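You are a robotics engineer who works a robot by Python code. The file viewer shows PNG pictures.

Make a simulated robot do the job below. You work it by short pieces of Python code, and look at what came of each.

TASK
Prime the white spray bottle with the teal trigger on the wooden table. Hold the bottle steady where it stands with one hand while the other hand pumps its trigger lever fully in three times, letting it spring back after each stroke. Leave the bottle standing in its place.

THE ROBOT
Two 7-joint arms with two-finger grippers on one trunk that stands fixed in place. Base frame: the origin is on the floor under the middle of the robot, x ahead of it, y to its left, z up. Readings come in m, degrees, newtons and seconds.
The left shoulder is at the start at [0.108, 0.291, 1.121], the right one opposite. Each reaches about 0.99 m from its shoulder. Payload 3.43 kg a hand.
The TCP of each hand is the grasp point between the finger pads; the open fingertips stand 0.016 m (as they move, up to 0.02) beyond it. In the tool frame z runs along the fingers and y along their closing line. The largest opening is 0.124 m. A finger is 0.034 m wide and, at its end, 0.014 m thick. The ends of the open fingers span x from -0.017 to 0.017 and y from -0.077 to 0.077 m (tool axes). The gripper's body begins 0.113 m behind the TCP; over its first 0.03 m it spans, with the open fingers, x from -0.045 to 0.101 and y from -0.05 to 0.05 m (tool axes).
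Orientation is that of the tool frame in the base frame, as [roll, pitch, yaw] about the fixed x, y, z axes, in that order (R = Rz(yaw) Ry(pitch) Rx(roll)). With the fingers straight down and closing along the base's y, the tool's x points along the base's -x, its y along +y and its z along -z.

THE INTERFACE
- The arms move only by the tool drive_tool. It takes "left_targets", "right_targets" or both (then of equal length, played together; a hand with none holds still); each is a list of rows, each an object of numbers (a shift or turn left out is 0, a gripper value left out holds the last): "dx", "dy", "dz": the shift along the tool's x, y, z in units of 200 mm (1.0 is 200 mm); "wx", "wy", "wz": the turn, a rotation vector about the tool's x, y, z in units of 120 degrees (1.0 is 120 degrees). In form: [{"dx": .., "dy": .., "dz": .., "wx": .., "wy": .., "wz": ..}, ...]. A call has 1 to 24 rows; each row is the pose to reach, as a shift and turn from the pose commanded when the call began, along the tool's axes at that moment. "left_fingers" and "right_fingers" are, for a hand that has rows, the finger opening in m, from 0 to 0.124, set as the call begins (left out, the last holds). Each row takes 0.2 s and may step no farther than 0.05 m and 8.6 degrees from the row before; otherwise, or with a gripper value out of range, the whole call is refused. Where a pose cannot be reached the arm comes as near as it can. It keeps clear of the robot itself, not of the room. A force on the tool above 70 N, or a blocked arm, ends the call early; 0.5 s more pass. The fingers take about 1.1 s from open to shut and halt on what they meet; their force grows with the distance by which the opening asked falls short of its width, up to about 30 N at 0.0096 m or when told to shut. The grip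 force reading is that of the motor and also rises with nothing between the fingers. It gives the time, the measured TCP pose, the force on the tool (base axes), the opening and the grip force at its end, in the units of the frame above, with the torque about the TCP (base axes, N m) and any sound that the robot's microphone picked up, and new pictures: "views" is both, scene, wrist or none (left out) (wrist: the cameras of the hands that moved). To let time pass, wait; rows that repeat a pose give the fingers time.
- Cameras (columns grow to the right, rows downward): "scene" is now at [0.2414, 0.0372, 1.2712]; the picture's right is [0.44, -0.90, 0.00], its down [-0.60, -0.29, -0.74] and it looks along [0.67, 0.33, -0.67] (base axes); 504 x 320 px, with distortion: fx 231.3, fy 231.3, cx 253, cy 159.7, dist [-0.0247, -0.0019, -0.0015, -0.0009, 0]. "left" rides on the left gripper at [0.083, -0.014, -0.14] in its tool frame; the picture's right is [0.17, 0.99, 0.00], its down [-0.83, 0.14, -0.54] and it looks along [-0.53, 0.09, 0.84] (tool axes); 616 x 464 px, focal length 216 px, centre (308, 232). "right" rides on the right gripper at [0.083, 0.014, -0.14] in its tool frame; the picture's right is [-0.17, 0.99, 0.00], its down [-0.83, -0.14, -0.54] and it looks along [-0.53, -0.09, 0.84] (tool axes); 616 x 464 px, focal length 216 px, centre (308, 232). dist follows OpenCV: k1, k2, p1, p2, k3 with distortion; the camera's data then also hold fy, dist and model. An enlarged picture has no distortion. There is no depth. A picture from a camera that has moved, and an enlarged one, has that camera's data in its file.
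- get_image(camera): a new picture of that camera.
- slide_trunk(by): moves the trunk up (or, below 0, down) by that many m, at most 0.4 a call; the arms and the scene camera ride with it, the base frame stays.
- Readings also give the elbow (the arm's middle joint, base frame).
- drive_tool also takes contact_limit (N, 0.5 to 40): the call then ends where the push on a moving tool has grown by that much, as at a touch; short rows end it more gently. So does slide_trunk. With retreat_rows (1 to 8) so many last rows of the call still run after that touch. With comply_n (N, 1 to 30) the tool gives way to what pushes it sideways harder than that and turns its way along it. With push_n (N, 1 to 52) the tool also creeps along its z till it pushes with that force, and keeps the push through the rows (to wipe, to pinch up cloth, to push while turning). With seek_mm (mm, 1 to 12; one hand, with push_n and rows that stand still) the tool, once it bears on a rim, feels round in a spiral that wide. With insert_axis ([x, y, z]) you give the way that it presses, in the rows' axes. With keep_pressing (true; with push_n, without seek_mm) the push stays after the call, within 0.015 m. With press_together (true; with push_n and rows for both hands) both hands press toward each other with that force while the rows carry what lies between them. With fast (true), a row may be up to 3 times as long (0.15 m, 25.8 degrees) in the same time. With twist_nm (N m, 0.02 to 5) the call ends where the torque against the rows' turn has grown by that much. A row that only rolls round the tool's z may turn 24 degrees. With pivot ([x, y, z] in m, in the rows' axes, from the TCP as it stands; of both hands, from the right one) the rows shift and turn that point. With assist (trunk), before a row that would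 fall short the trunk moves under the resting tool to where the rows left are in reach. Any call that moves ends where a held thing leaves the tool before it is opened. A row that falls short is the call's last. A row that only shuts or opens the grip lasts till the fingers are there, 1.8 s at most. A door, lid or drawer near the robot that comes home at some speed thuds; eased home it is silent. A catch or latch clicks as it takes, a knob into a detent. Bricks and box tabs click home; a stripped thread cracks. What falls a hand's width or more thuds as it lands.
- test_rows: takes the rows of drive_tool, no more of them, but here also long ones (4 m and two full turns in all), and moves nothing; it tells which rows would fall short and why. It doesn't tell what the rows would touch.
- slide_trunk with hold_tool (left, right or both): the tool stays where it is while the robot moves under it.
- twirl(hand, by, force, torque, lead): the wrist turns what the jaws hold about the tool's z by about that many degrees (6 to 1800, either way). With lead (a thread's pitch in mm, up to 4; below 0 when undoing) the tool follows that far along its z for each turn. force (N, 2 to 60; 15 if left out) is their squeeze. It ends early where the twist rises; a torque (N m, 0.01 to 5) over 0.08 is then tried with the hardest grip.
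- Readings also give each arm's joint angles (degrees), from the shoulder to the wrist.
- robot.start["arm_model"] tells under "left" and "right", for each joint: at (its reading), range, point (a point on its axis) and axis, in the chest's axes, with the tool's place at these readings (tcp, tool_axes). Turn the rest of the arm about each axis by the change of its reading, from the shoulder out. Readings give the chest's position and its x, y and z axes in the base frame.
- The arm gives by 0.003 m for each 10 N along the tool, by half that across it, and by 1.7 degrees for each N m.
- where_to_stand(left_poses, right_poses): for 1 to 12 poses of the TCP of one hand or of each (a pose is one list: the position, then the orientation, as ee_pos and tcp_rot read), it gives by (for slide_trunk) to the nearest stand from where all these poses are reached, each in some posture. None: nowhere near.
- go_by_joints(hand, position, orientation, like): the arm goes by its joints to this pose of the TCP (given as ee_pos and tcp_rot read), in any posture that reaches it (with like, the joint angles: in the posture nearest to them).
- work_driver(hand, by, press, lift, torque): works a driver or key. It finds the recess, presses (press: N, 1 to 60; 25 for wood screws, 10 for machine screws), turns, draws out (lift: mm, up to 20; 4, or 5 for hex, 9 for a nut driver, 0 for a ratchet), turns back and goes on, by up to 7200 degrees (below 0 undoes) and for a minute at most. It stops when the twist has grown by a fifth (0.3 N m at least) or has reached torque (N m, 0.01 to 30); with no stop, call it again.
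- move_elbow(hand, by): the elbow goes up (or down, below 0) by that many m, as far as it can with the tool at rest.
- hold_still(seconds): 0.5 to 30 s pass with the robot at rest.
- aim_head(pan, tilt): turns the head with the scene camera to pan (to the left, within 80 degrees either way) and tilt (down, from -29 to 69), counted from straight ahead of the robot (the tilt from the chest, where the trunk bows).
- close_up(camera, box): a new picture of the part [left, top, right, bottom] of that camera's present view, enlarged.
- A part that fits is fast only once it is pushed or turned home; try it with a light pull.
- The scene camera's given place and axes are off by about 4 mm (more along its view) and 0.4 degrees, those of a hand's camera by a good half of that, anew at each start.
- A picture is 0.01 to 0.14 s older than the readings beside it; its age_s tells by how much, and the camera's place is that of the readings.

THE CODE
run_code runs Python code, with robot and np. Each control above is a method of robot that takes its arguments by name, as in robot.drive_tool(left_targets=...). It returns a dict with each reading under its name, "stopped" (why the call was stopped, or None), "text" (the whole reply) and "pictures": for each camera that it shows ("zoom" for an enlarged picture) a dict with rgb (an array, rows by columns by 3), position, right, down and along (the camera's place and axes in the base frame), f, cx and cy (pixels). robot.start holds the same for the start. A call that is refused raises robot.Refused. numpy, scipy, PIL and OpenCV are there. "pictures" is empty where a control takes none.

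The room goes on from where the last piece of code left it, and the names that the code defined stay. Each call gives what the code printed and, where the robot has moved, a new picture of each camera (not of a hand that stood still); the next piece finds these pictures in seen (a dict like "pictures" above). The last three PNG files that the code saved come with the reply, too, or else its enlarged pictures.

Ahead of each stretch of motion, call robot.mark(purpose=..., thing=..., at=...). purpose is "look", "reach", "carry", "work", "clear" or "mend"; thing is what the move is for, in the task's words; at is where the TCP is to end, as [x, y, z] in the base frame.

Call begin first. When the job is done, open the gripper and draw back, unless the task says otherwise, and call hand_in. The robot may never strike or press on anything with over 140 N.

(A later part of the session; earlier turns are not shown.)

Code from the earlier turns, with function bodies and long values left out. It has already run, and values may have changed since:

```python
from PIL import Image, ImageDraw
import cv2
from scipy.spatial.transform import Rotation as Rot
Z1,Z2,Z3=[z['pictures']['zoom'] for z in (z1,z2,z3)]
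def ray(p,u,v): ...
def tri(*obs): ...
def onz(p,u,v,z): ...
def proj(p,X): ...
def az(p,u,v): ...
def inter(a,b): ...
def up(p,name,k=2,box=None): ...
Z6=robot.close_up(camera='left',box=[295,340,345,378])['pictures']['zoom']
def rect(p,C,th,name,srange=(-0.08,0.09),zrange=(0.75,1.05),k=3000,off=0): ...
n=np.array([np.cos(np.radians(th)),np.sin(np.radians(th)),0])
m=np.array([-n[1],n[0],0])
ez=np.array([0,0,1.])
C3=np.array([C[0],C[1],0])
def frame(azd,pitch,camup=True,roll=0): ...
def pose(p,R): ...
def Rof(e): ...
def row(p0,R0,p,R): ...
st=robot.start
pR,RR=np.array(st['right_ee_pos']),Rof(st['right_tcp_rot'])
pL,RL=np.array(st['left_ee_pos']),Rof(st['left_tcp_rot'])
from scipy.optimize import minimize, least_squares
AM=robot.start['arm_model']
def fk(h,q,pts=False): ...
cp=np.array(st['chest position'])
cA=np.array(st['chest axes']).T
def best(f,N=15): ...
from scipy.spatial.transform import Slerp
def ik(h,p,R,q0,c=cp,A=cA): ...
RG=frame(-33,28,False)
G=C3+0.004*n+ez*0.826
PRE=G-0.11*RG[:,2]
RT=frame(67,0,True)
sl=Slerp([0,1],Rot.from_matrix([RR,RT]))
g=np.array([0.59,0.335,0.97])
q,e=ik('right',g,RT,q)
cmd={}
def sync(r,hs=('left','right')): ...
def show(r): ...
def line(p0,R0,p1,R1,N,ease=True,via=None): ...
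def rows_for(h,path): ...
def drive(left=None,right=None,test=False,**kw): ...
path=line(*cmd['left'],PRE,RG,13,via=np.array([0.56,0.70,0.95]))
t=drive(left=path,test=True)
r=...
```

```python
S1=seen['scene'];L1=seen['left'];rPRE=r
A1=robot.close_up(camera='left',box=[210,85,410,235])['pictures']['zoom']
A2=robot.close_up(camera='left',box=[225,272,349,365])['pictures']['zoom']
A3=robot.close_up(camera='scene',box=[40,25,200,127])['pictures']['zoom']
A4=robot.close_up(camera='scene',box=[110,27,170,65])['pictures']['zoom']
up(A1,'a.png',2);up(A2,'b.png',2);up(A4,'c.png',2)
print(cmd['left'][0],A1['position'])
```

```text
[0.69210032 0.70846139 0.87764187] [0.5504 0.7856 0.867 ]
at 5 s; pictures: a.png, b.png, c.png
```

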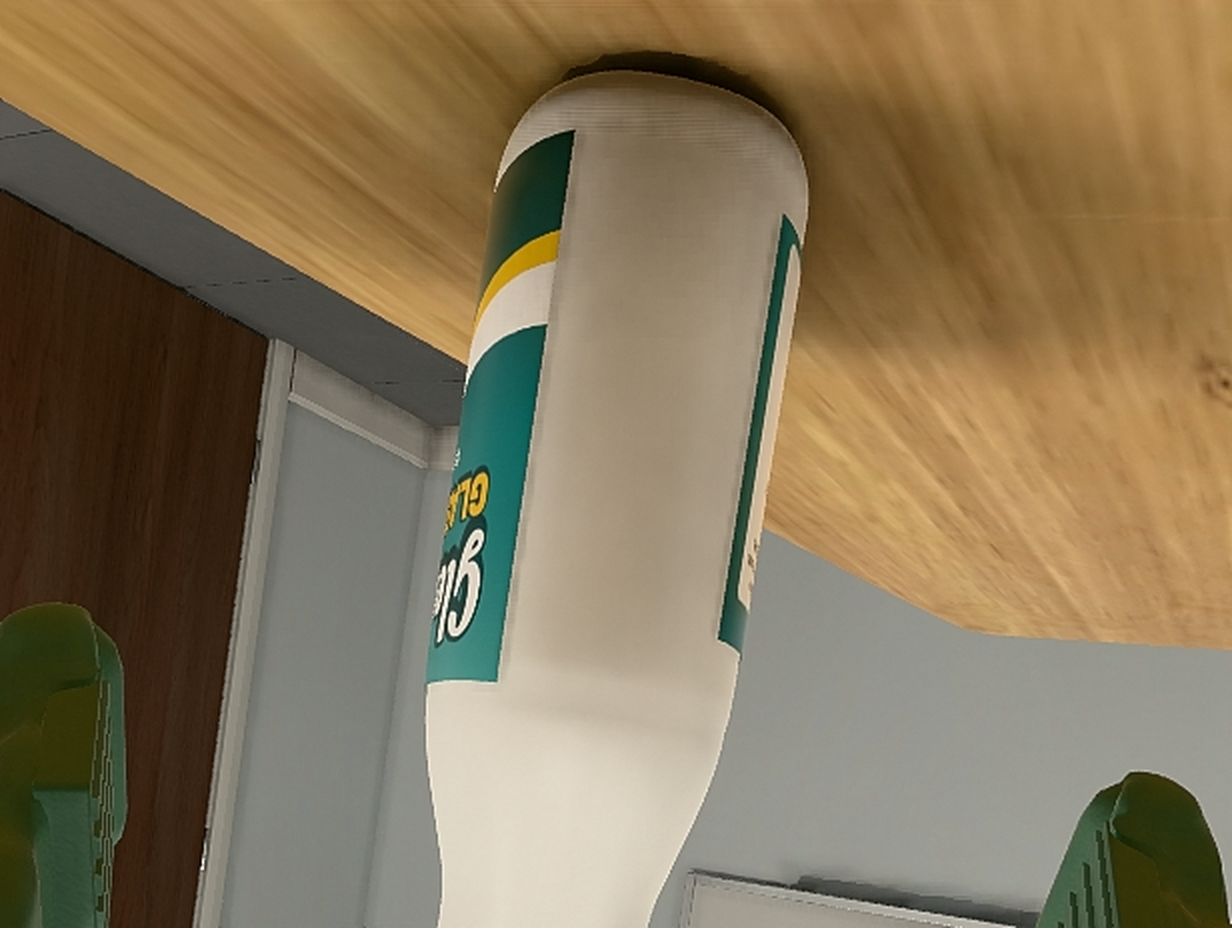

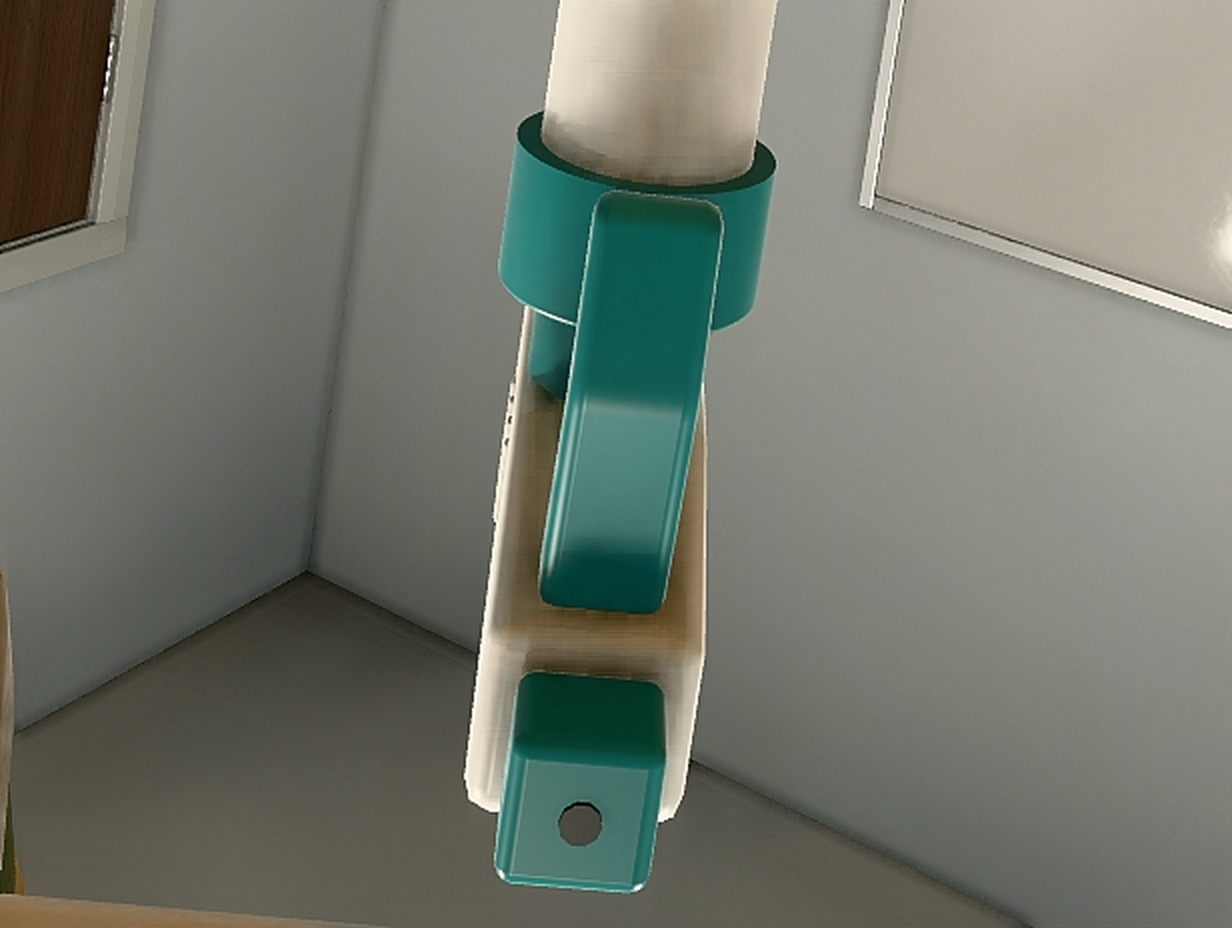

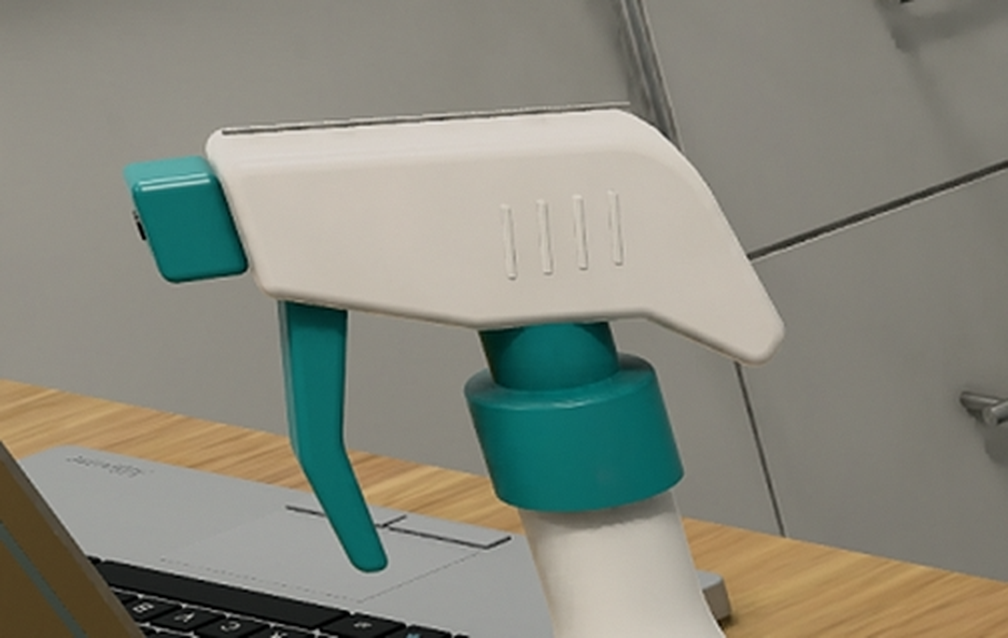

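```python
print('collar bottom centre',tri((A2,647/2,150/2),(A4,590/2,483/2)))
print('nozzle',tri((A2,580/2,823/2),(A4,138/2,226/2)))
print('trig tip',tri((A2,660/2,197/2),(A4,368/2,568/2)),tri((A2,660/2,197/2),(Z6,803/2,440/2)))
print('trig knee',tri((A2,636/2,408/2),(A4,297/2,455/2)))
print('label BL',tri((A1,575/2,130/2),(Z2,331,51)),'TL',tri((A1,497/2,682/2),(Z2,338,167)))
Cn=inter(az(A2,647/2,150/2),az(A4,590/2,483/2));Cl=inter(az(A2,647/2,150/2),az(Z6,449/2,520/2));print(Cn,Cl)
Nz=inter(az(A2,580/2,823/2),az(A4,138/2,226/2));print('heading',np.degrees(np.arctan2(*(Nz-Cn)[::-1])))
for uv in ((462,400),(778,440),(428,680),(738,680)):
    o,d=az(A1,uv[0]/2,uv[1]/2);print('side',d[0]*(Cn-o)[1]-d[1]*(Cn-o)[0])
print('base front',[ (z,((onz(A1,655/2,72/2,z)[:2]-Cn)@n[:2]).round(4)) for z in (0.755,0.76,0.765)])
rect(A4,Cn,147,'c.png',zrange=(0.93,1.05),k=6000);up(A3,'a.png',2)
```

```text
collar bottom centre (array([0.7785, 0.6538, 0.9592]), [0.0036, 0.0036])
nozzle (array([0.7303, 0.6856, 1.0106]), [0.0046, 0.0046])
trig tip (array([0.7436, 0.6767, 0.9505]), [0.0041, 0.0041]) (array([0.7433, 0.6758, 0.9468]), [0.0004, 0.0004])
trig knee (array([0.7398, 0.6796, 0.9714]), [0.0039, 0.0039])
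label BL (array([0.7261, 0.6676, 0.7631]), [0.0011, 0.0011]) TL (array([0.7271, 0.6675, 0.848 ]), [0.0006, 0.0006])
[0.77662534 0.65351773] [0.77686678 0.65337676]
heading 146.6109960068079
side 0.02951221232818653
side -0.0313428413570903
side 0.02851107792374509
side -0.030876057510615076
base front [(0.755, np.float64(0.0532)), (0.76, np.float64(0.0625)), (0.765, np.float64(0.0718))]
at 5 s; pictures: c.png, a.png
```

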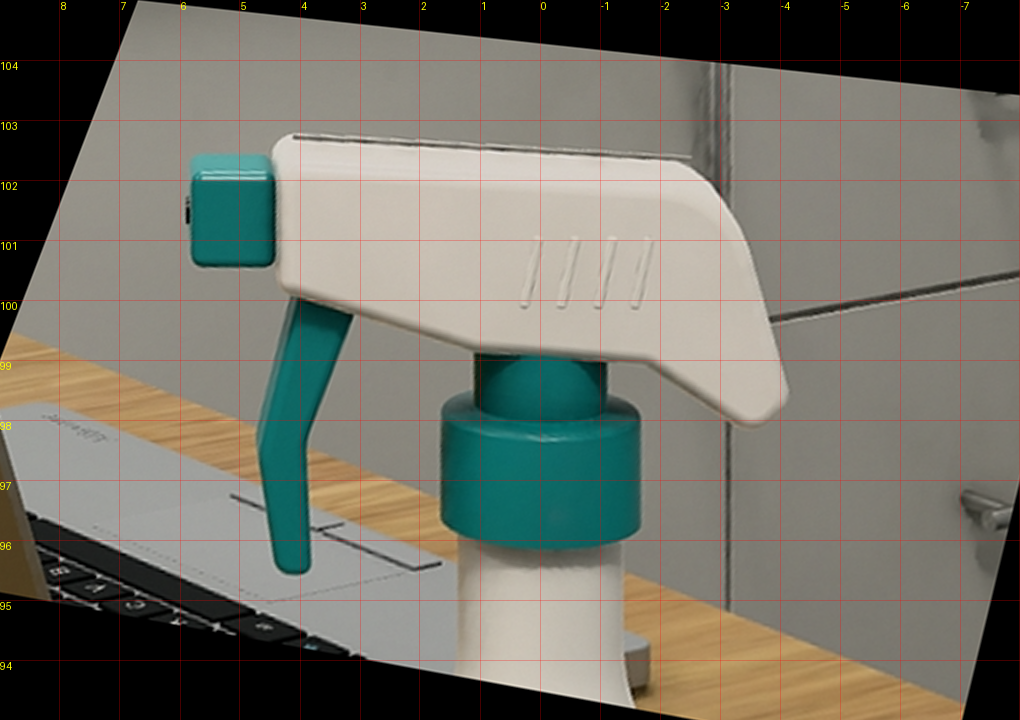

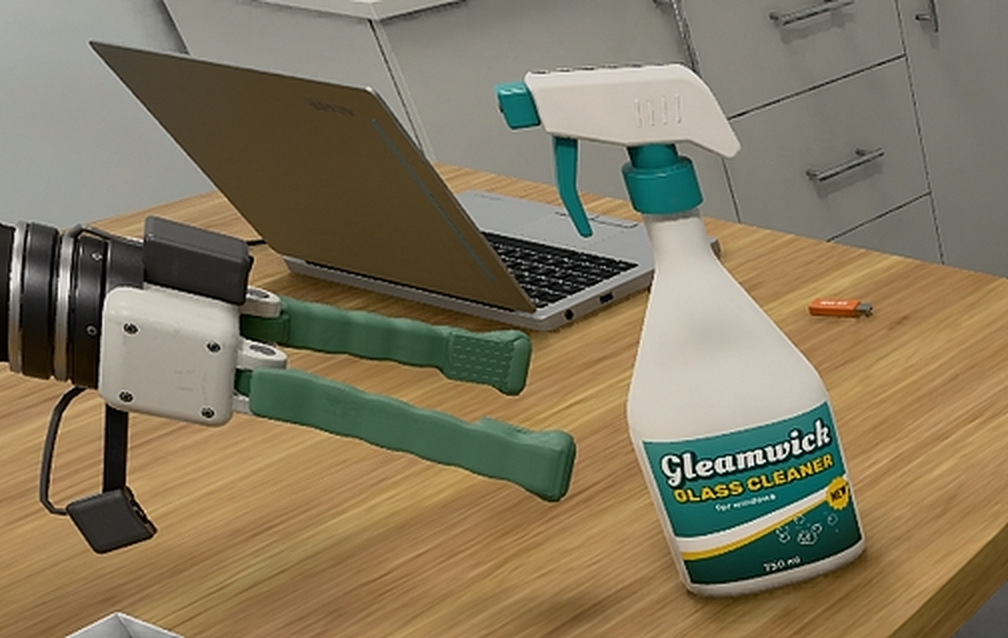

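```python
G=np.array([0.7767,0.6535,0.826])+0.003*n
robot.mark(purpose='reach',thing='white spray bottle',at=[float(v) for v in G])
path=line(*cmd['left'],G,RG,6)
print(drive(left=path,test=True))
r=drive(left=path,left_fingers=0.095);print(r['stopped'],r['left_ee_pos'],r['left_tcp_rot'],r['left_contact_force'])
if not r['stopped'] and np.linalg.norm(r['left_contact_force'])<3 and np.linalg.norm(np.array(r['left_ee_pos'])-G)<0.006:
    r=drive(left=[cmd['left']],left_fingers=0.045);show(r);rG=r
```

```text
every row is in reach
None [0.7754, 0.6551, 0.8243] [-179.6, 61.6, 147.4] [-0.6, -0.5, 0.3]
t: 7.2
left_ee_pos: [0.7736, 0.6548, 0.8227]
left_tcp_rot: [-179.6, 61.6, 147.4]
left_contact_force: [-0.8, -0.4, -0.1]
left_mean force: [-0.31, -0.22, -0.2]
left_torque: [0.0, 0.01, 0.04]
left_finger_gap: 0.0562
left_grip_force: 29.5
left_joint angles: [-33.4, 112.4, 37.4, 57.0, 13.7, 45.3, 97.8]
left_elbow: [0.2931, 0.6408, 1.0705]
right_ee_pos: [0.5124, 0.0229, 0.9348]
right_tcp_rot: [179.9, 0.1, -179.9]
right_contact_force: [-0.9, -0.6, -1.1]
right_mean force: [-0.06, -0.06, 0.19]
right_torque: [-0.01, -0.01, -0.02]
right_finger_gap: 0.1242
right_grip_force: 0.0
right_joint angles: [168.5, -0.3, -100.2, 95.9, -74.9, 36.6, -172.2]
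right_elbow: [0.4335, -0.2548, 1.283]
left joints allow a turn about the tool's z of: [340.0, -120.0]
trunk travel left (down, up): [-0.2, 0.39]
chest position: [0.1105, 0.0005, 1.0623]
chest axes: [[0.7611, 0.0, -0.6486], [0.0, 1.0, 0.0], [0.6486, 0.0, 0.7611]]
head pan, tilt: [26.1, 42.0]
at 7 s; pictures: scene, left
```

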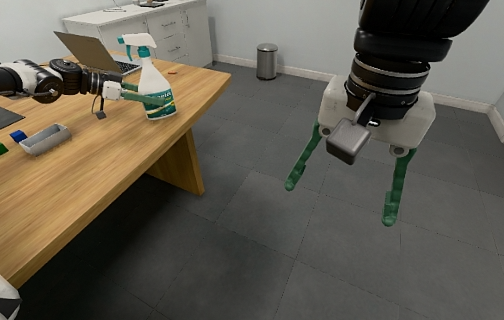

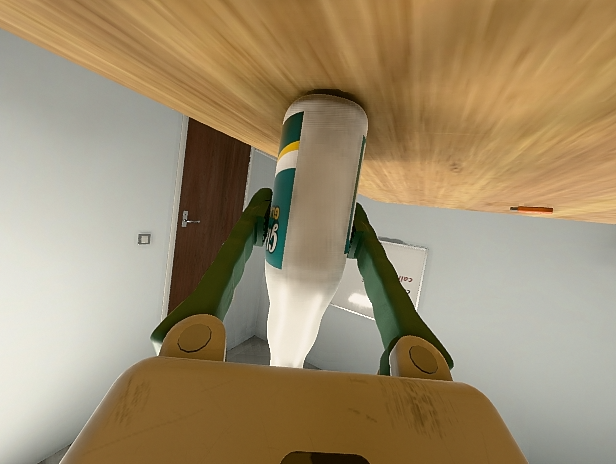

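```python
LG=seen['left'];SG=seen['scene']
B0=robot.close_up(camera='scene',box=[70,25,200,127])['pictures']['zoom']
th2=150.;n2=np.array([np.cos(np.radians(th2)),np.sin(np.radians(th2)),0])
W=np.array([0.635,0.35,0.]);LIFT=0.025
GW=W+0.003*n2+ez*(0.826+LIFT);RW=frame(th2-180,28,False)
RT=frame(th2-90,0,True)
PP=W+0.014*n2+ez*(0.952+LIFT)-0.09*RT[:,2]
lp=[(G+ez*0.006,RG),(G+ez*0.015,RG),(G+ez*0.022+np.array([-0.002,-0.004,0]),RG)]
lp+=line(*lp[-1],GW,RW,19)
rp=line(*cmd['right'],PP,RT,22,via=np.array([0.55,0.10,0.97]))
t=drive(left=lp,right=rp,test=True);print(t)
t2=drive(left=lp+[lp[-1]],right=rp+[(PP+0.11*RT[:,2],RT)],test=True);print(t2)
if t.count('short')==0 and t2.count('short')==0:
    robot.mark(purpose='carry',thing='white spray bottle',at=[float(v) for v in GW])
    r=drive(left=lp,right=rp,right_fingers=0.085);show(r)
```

```text
every row is in reach
every row is in reach
t: 12.6
left_ee_pos: [0.6331, 0.3515, 0.8471]
left_tcp_rot: [-179.6, 61.9, 150.3]
left_contact_force: [-0.7, -0.7, -7.7]
left_torque: [-0.01, 0.03, -0.02]
left_finger_gap: 0.0562
left_grip_force: 29.5
left_joint angles: [6.9, 97.5, 17.7, 130.1, -11.3, -13.5, 91.3]
left_elbow: [0.1832, 0.6698, 1.0818]
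right_ee_pos: [0.5784, 0.2771, 0.972]
right_tcp_rot: [-144.7, -89.8, 24.6]
right_contact_force: [1.2, -0.4, 0.6]
right_torque: [0.01, -0.01, 0.03]
right_finger_gap: 0.0847
right_grip_force: 0.0
right_joint angles: [103.2, 2.5, -77.6, 107.3, 2.4, -41.5, -120.7]
right_elbow: [0.472, -0.2797, 0.8768]
left joints allow a turn about the tool's z of: [260.0, -80.0]
right joints allow a turn about the tool's z of: [120.0, -90.0]
trunk travel left (down, up): [-0.2, 0.39]
chest position: [0.1126, 0.0001, 1.0611]
chest axes: [[0.76, -0.0002, -0.6499], [0.0, 1.0, -0.0003], [0.6499, 0.0002, 0.76]]
head pan, tilt: [26.1, 42.0]
at 13 s; pictures: scene, right, left, 262_zoom.png
```

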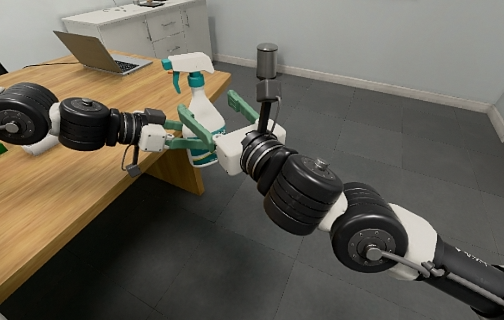

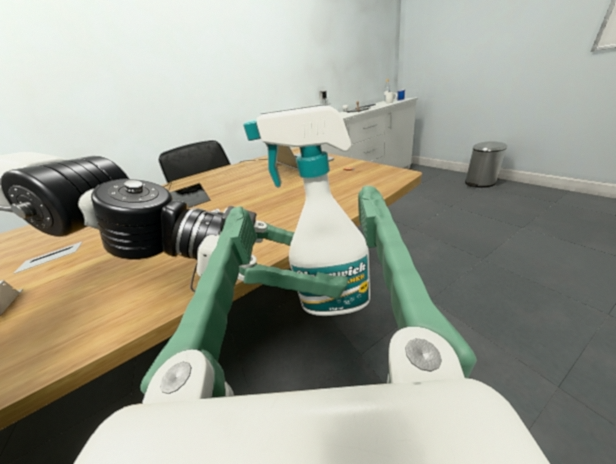

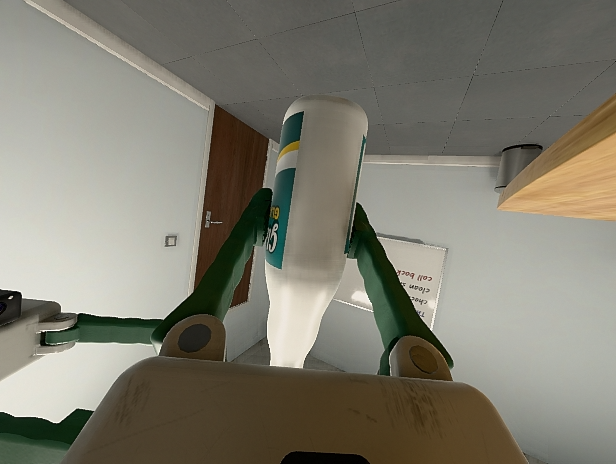

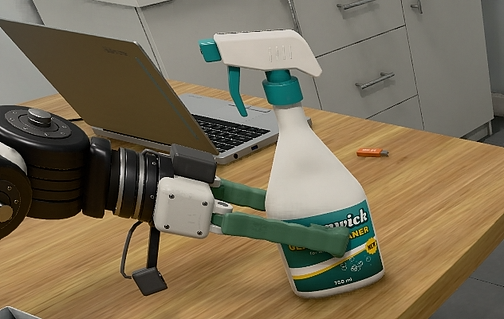

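```python
rW=r
def Tof(r,h): return np.array(r[h+'_ee_pos']),Rof(r[h+'_tcp_rot'])
p0,R0_=Tof(rG,'left');p1,R1_=Tof(rW,'left')
def moved(X): return p1+R1_@R0_.T@(np.array(X)-p0)
cb=moved([0.7767,0.6535,0.959]);print('collar pred',cb,'tip',moved([0.742,0.676,0.950]))
D1=robot.close_up(camera='right',box=[225,95,375,208])['pictures']['zoom']
D2=robot.close_up(camera='scene',box=[150,47,230,98])['pictures']['zoom']
rect(D1,cb,149.6,'a.png',zrange=(0.94,1.07),k=6000);rect(D2,cb,149.6,'b.png',zrange=(0.94,1.07),k=6000)
print(PP,Tof(rW,'right'))
```

```text
collar pred [0.63564185 0.35071212 0.98341547] tip [0.59988937 0.3714041  0.97419906]
[0.57787564 0.27905771 0.977     ] (array([0.5784, 0.2771, 0.972 ]), array([[ 0.00317383,  0.86514822,  0.50150622],
       [ 0.00145309, -0.5015122 ,  0.86514935],
       [ 0.99999391, -0.0020171 , -0.00284885]]))
at 13 s; pictures: a.png, b.png
```

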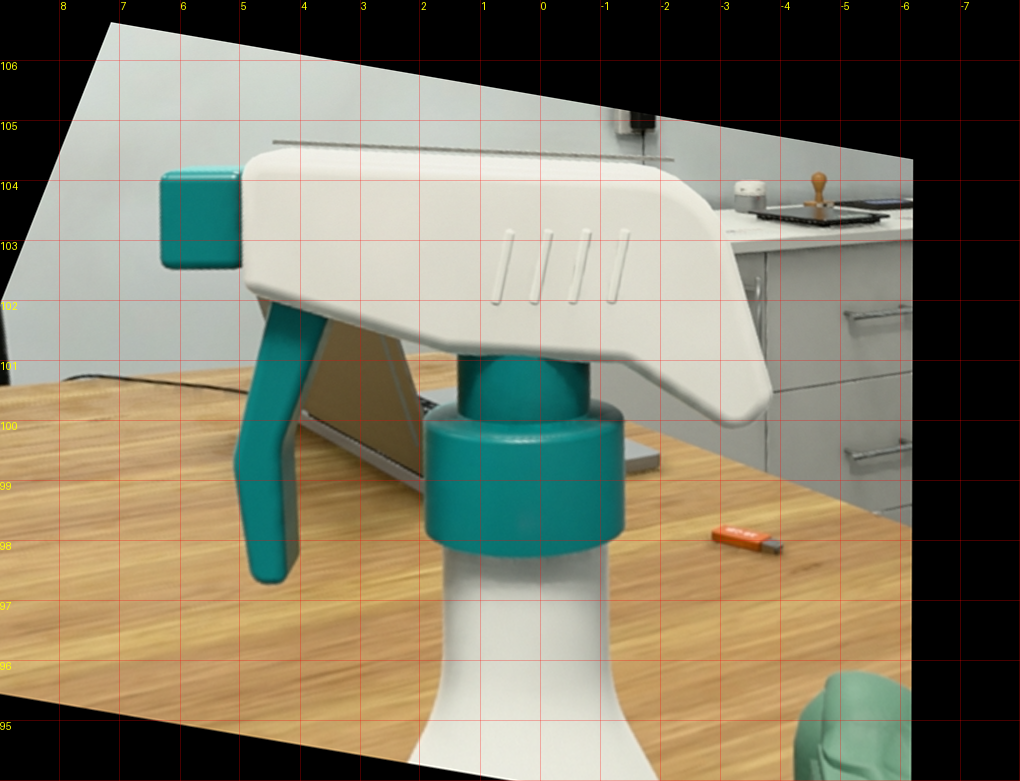

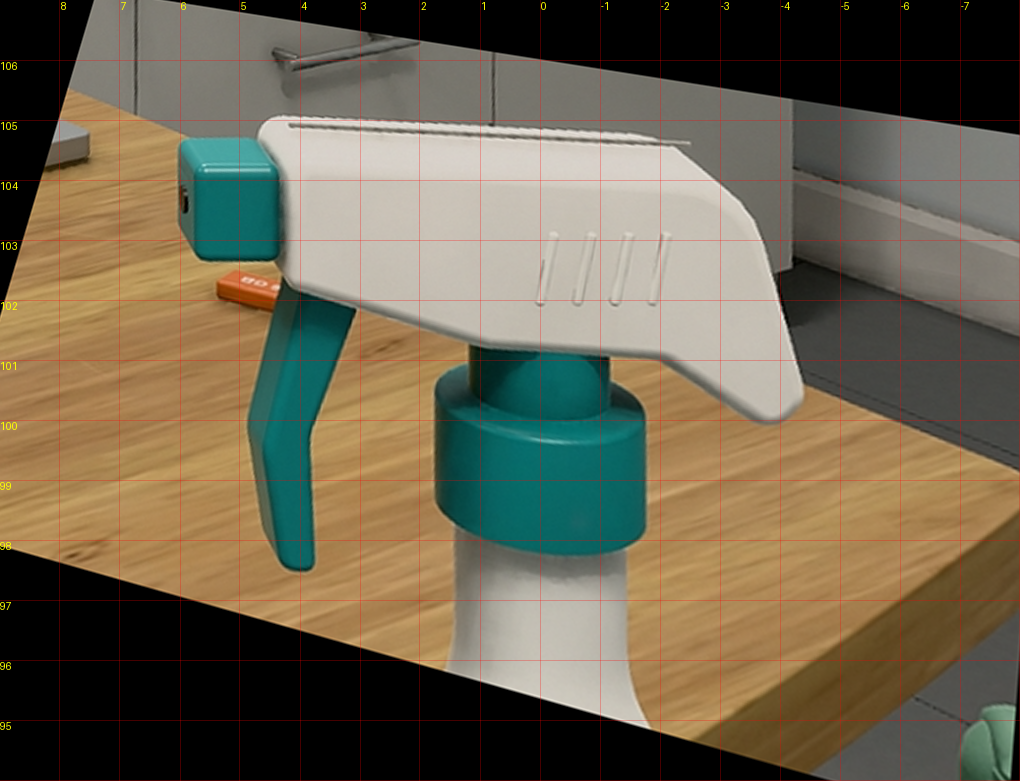

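```python
F1=robot.close_up(camera='right',box=[190,160,430,340])['pictures']['zoom']
pr,Rr=Tof(rW,'right')
def toolrect(p,pr,Rr,x,name,k=6000):
    ys=np.arange(-0.08,0.08,1/k);zs_=np.arange(0.04,-0.08,-1/k);Y,Z=np.meshgrid(ys,zs_)
    X=pr+x*Rr[:,0]+Y[...,None]*Rr[:,1]+Z[...,None]*Rr[:,2]
    q=X-p['position'];w=q@p['along'];u=p['cx']+p['f']*(q@p['right'])/w;v=p['cy']+p['f']*(q@p['down'])/w
    im=Image.fromarray(cv2.remap(p['rgb'],u.astype('f4'),v.astype('f4'),cv2.INTER_CUBIC));d=ImageDraw.Draw(im,'RGBA')
    for s in range(-8,8): xx=(s/100+0.08)*k;d.line([xx,0,xx,im.height],fill=(255,0,0,70));d.text((xx+1,0),str(s),fill=(255,255,0))
    for z in range(-8,4): yy=(0.04-z/100)*k;d.line([0,yy,im.width,yy],fill=(255,0,0,70));d.text((0,yy),str(z),fill=(255,255,0))
    im.save(name)
toolrect(F1,pr,Rr,0.013,'a.png');up(F1,'b.png',2)
F2=robot.close_up(camera='scene',box=[165,80,275,160])['pictures']['zoom'];up(F2,'c.png',2)
```

```text
at 13 s; pictures: a.png, b.png, c.png
```

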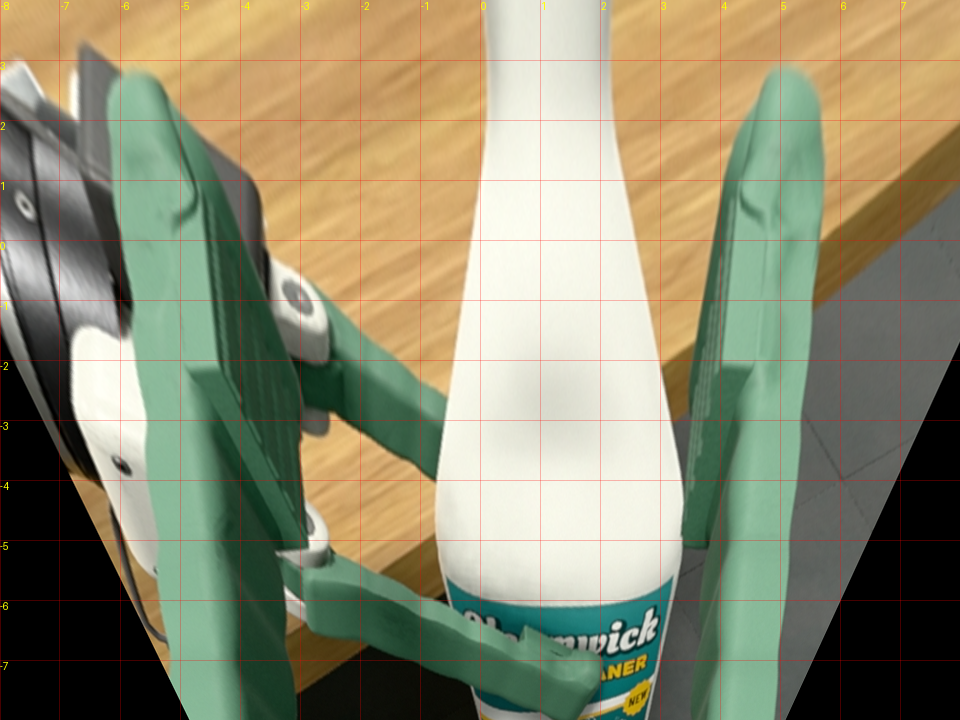

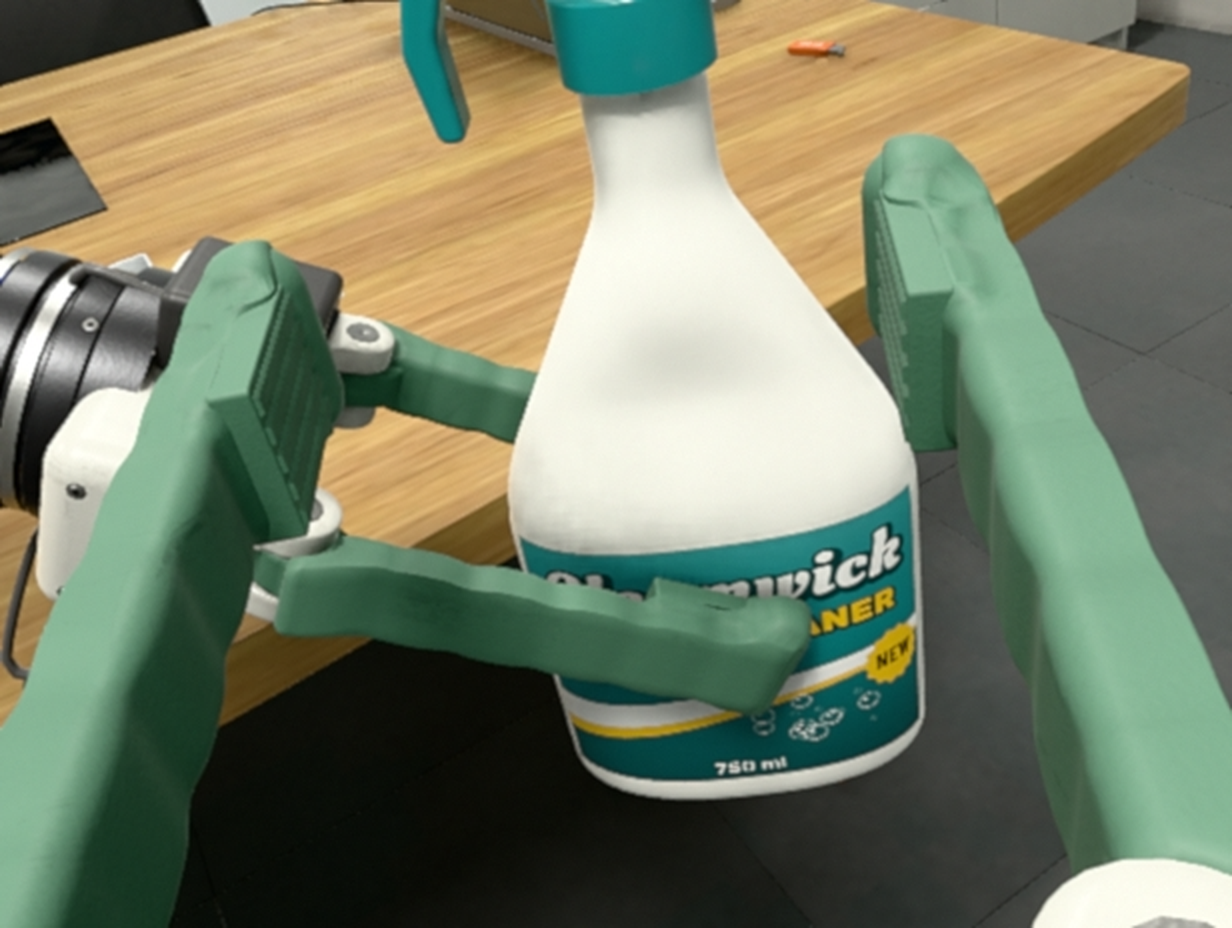

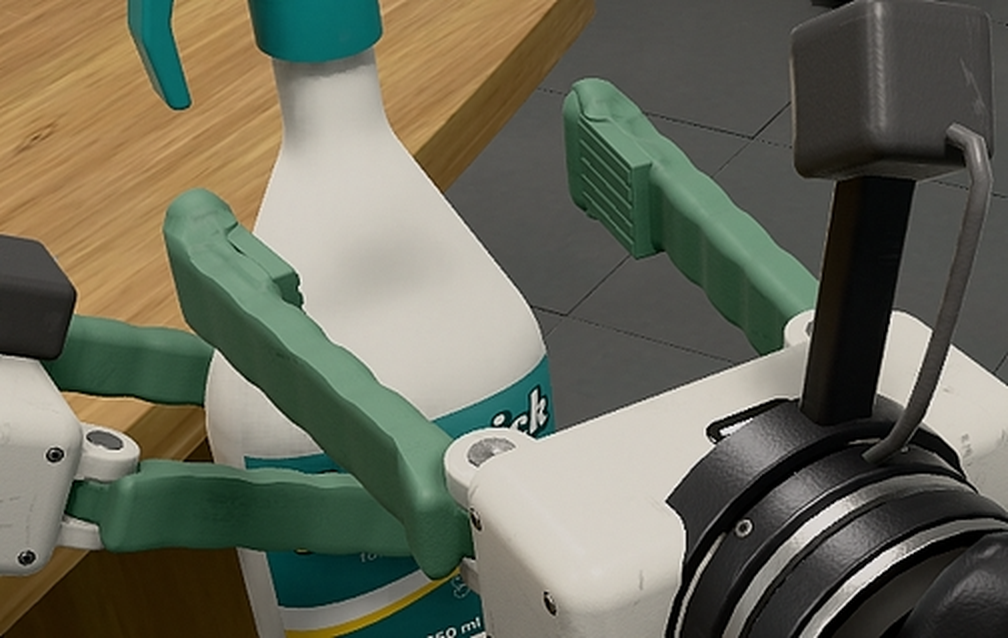

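```python
off=Tof(rW,'right')[0]-cmd['right'][0];print(off)
nn=-RT[:,1];print(nn,n2)
base=np.array([cb[0],cb[1],0.975])+0.003*RT[:,2]-off
P_OPEN=base+0.0165*nn
robot.mark(purpose='reach',thing='trigger lever',at=[float(v) for v in P_OPEN+off])
r=drive(right=line(*cmd['right'],P_OPEN,RT,6),right_fingers=0.073);show(r);rO=r
E0=robot.close_up(camera='right',box=[200,90,440,270])['pictures']['zoom']
E0s=robot.close_up(camera='scene',box=[145,47,240,107])['pictures']['zoom']
up(E0,'a.png',2);up(E0s,'b.png',2)
```

```text
[ 0.00052436 -0.00195771 -0.005     ]
[-0.8660254  0.5       -0.       ] [-0.8660254  0.5        0.       ]
t: 14.2
left_ee_pos: [0.6331, 0.3516, 0.847]
left_tcp_rot: [-179.6, 61.9, 150.3]
left_contact_force: [0.1, -0.2, -8.6]
left_torque: [0.03, 0.0, 0.01]
left_finger_gap: 0.0562
left_grip_force: 30.1
left_joint angles: [7.0, 97.5, 17.7, 130.2, -11.3, -13.5, 91.3]
left_elbow: [0.1832, 0.6698, 1.0818]
right_ee_pos: [0.6254, 0.3635, 0.9767]
right_tcp_rot: [-145.4, -89.7, 25.2]
right_contact_force: [-0.4, -0.2, 0.3]
right_torque: [-0.03, 0.04, -0.01]
right_finger_gap: 0.073
right_grip_force: 0.0
right_joint angles: [106.4, -9.7, -76.7, 86.3, 1.2, -33.1, -119.7]
right_elbow: [0.4701, -0.1939, 0.9033]
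right joints allow a turn about the tool's z of: [60.0, -60.0]
trunk travel left (down, up): [-0.2, 0.39]
chest position: [0.1126, 0.0002, 1.0611]
chest axes: [[0.76, -0.0002, -0.65], [0.0, 1.0, -0.0004], [0.65, 0.0003, 0.76]]
head pan, tilt: [26.1, 42.0]
at 14 s; pictures: scene, right, a.png, b.png
```

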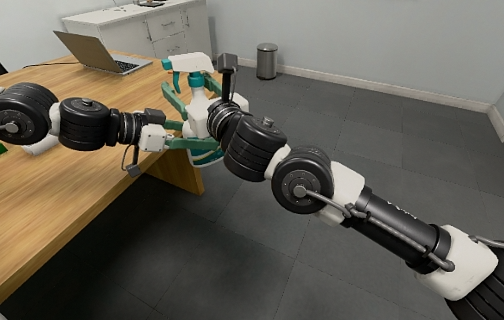

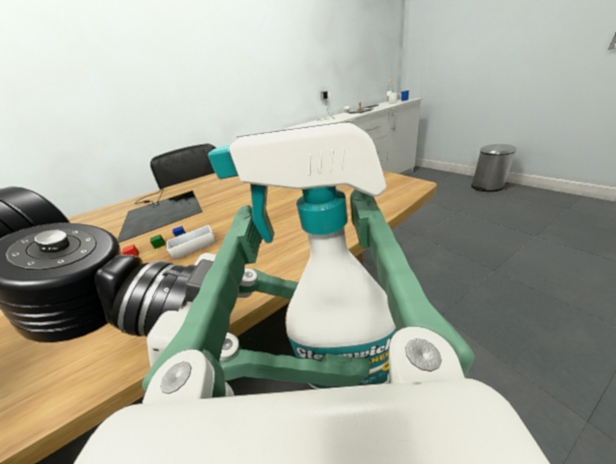

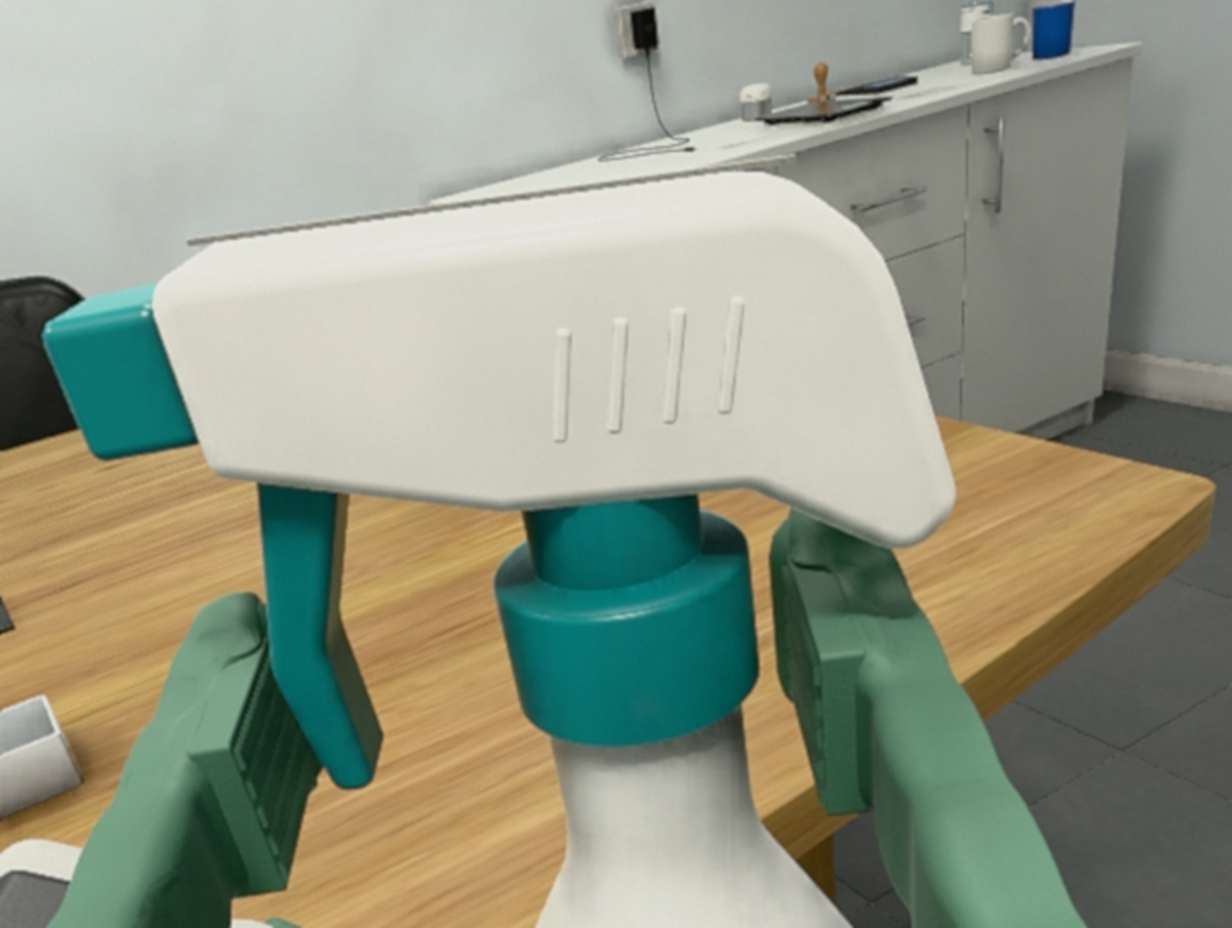

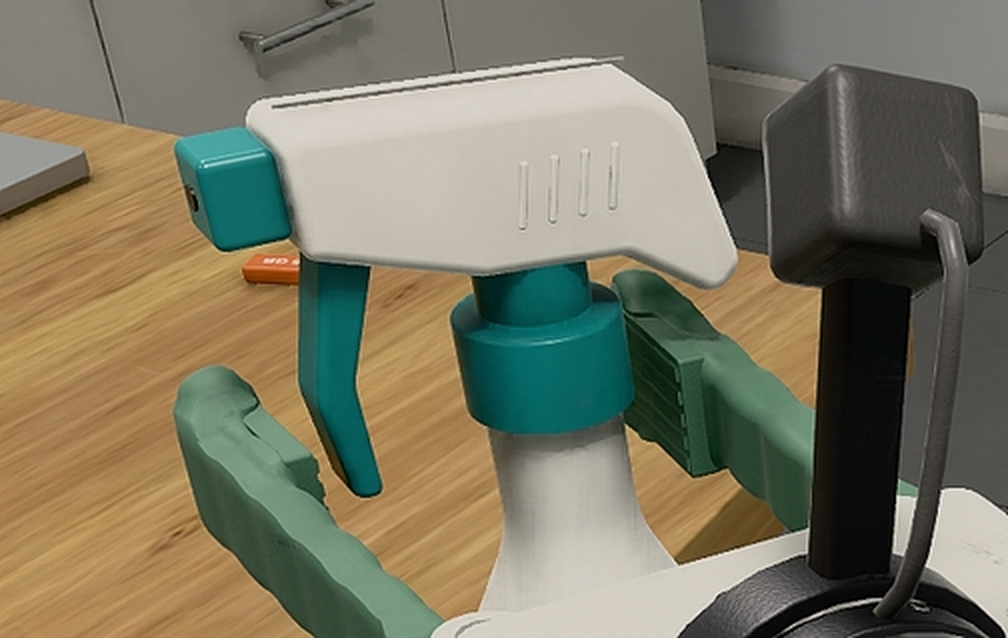

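```python
def brief(r):
    print({k:r[k] for k in ('t','stopped','right_finger_gap','right_grip_force','right_contact_force','left_contact_force','left_torque','left_finger_gap')},[l for l in r['text'].split('\n') if 'sound' in l or 'hear' in l])
SH=0.0065
def squeeze():
    return drive(right=[(P_OPEN-nn*SH*0.4,RT),(P_OPEN-nn*SH,RT),(P_OPEN-nn*SH,RT)],right_fingers=0.030)
def release():
    return drive(right=[(P_OPEN-nn*SH*0.6,RT),(P_OPEN,RT),(P_OPEN,RT)],right_fingers=0.073)
robot.mark(purpose='work',thing='trigger lever',at=[float(v) for v in P_OPEN+off-nn*SH])
r=squeeze();show(r)
E1=robot.close_up(camera='right',box=[200,90,440,270])['pictures']['zoom']
E1s=robot.close_up(camera='scene',box=[145,47,240,107])['pictures']['zoom']
up(E1,'a.png',2);up(E1s,'b.png',2)
```

```text
t: 15.3
left_ee_pos: [0.6326, 0.3516, 0.8473]
left_tcp_rot: [-180.0, 61.9, 149.9]
left_contact_force: [-2.6, 1.3, -7.5]
left_torque: [0.06, -0.06, -0.03]
left_finger_gap: 0.0562
left_grip_force: 29.9
left_joint angles: [7.2, 97.3, 17.7, 130.2, -11.6, -13.4, 91.0]
left_elbow: [0.1852, 0.6698, 1.0803]
right_ee_pos: [0.6322, 0.359, 0.9758]
right_tcp_rot: [145.5, -89.4, 94.2]
right_contact_force: [2.4, -1.4, 0.9]
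right_torque: [-0.16, -0.21, 0.08]
right_finger_gap: 0.0449
right_grip_force: 30.0
right_joint angles: [106.7, -9.1, -76.5, 85.9, 0.5, -32.4, -119.6]
right_elbow: [0.4756, -0.2004, 0.9049]
right joints allow a turn about the tool's z of: [70.0, -60.0]
trunk travel left (down, up): [-0.2, 0.39]
chest position: [0.1126, 0.0001, 1.0611]
chest axes: [[0.7599, -0.0002, -0.65], [0.0, 1.0, -0.0003], [0.65, 0.0002, 0.7599]]
head pan, tilt: [26.1, 42.0]
heard: click
at 15 s; pictures: scene, right, a.png, b.png
```

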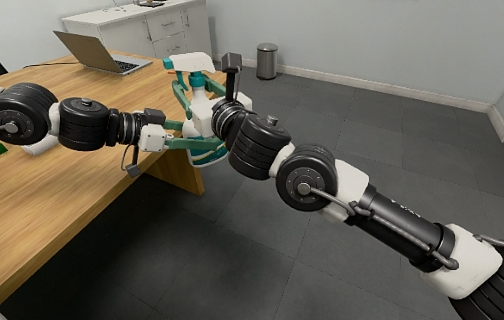

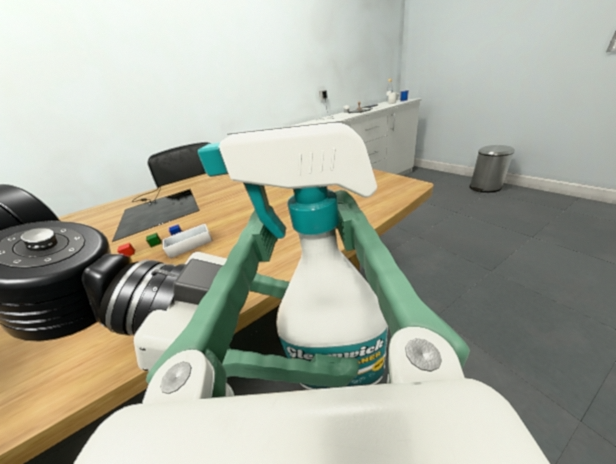

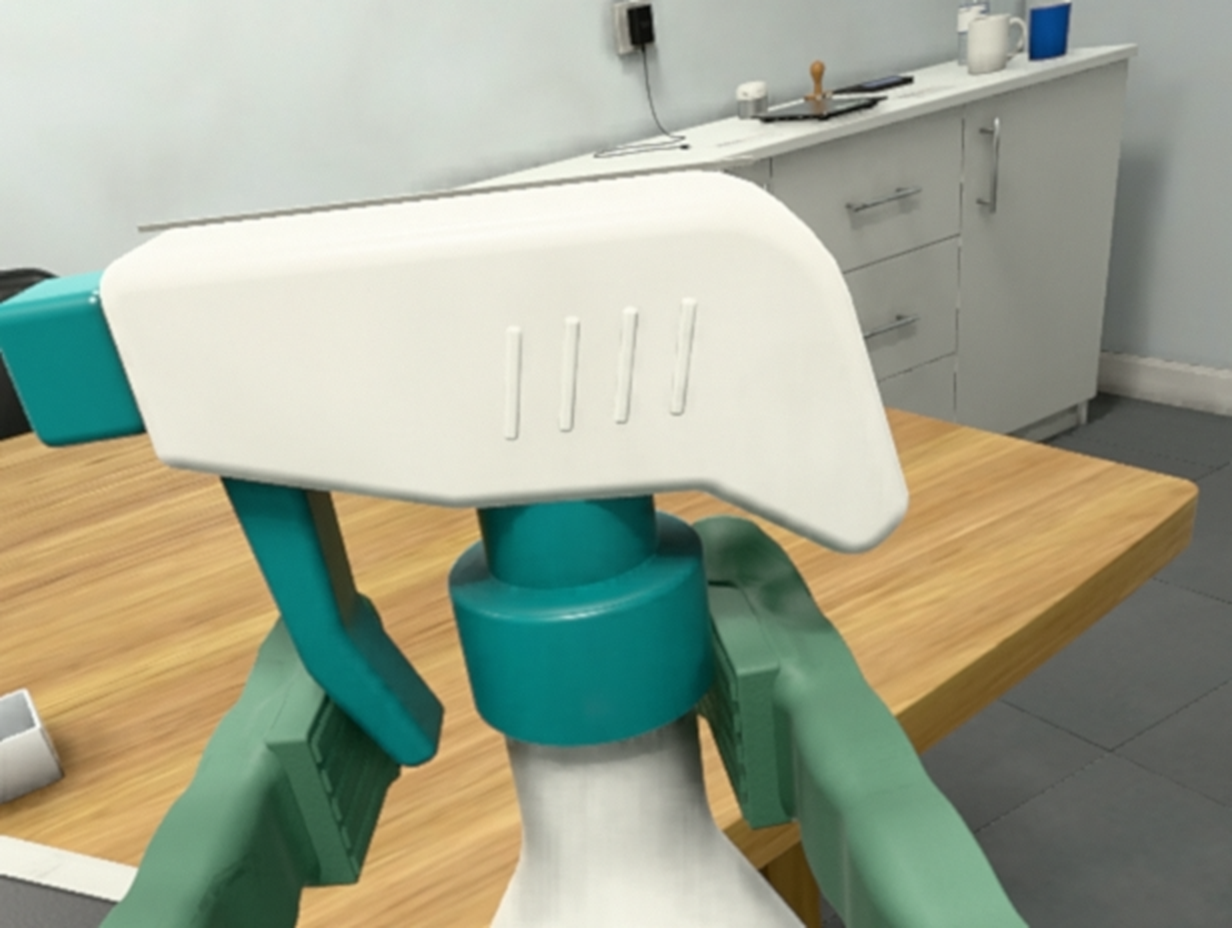

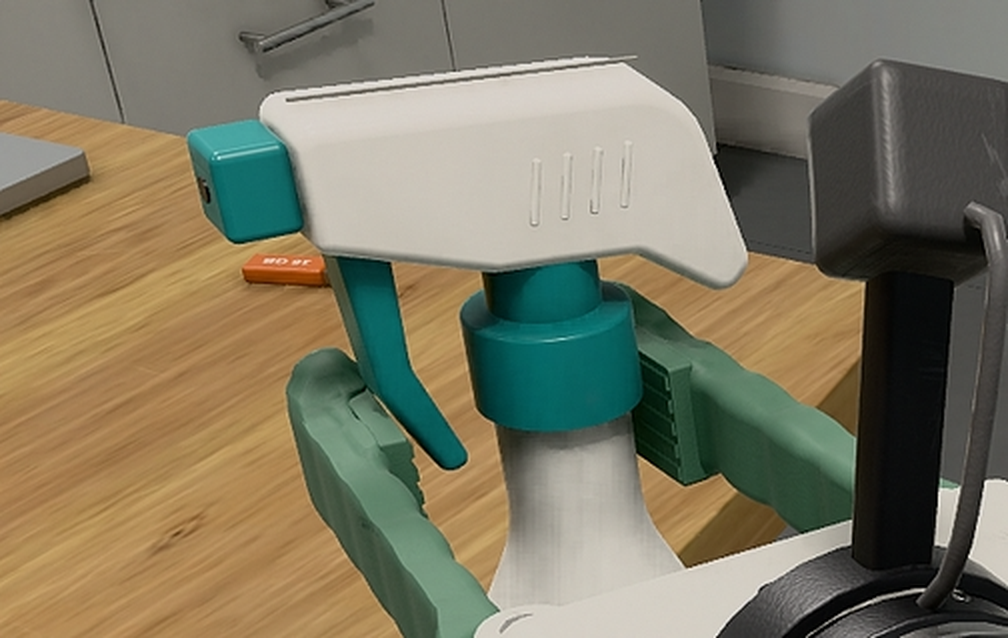

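```python
r=release();brief(r)
E2s=robot.close_up(camera='scene',box=[145,47,240,107])['pictures']['zoom']
ims=[rect(p,cb,149.6,'a.png',srange=(-0.05,0.07),zrange=(0.95,1.06),k=4000) for p in (E0s,E1s,E2s)]
Image.fromarray(np.hstack([np.array(i) for i in ims])).save('a.png')
```

```text
{'t': 16.6, 'stopped': None, 'right_finger_gap': 0.0733, 'right_grip_force': 0.1, 'right_contact_force': [1.3, -1.0, 0.1], 'left_contact_force': [0.7, -0.8, -8.2], 'left_torque': [-0.03, 0.05, 0.01], 'left_finger_gap': 0.0562} []
at 17 s; pictures: scene, right, a.png
```

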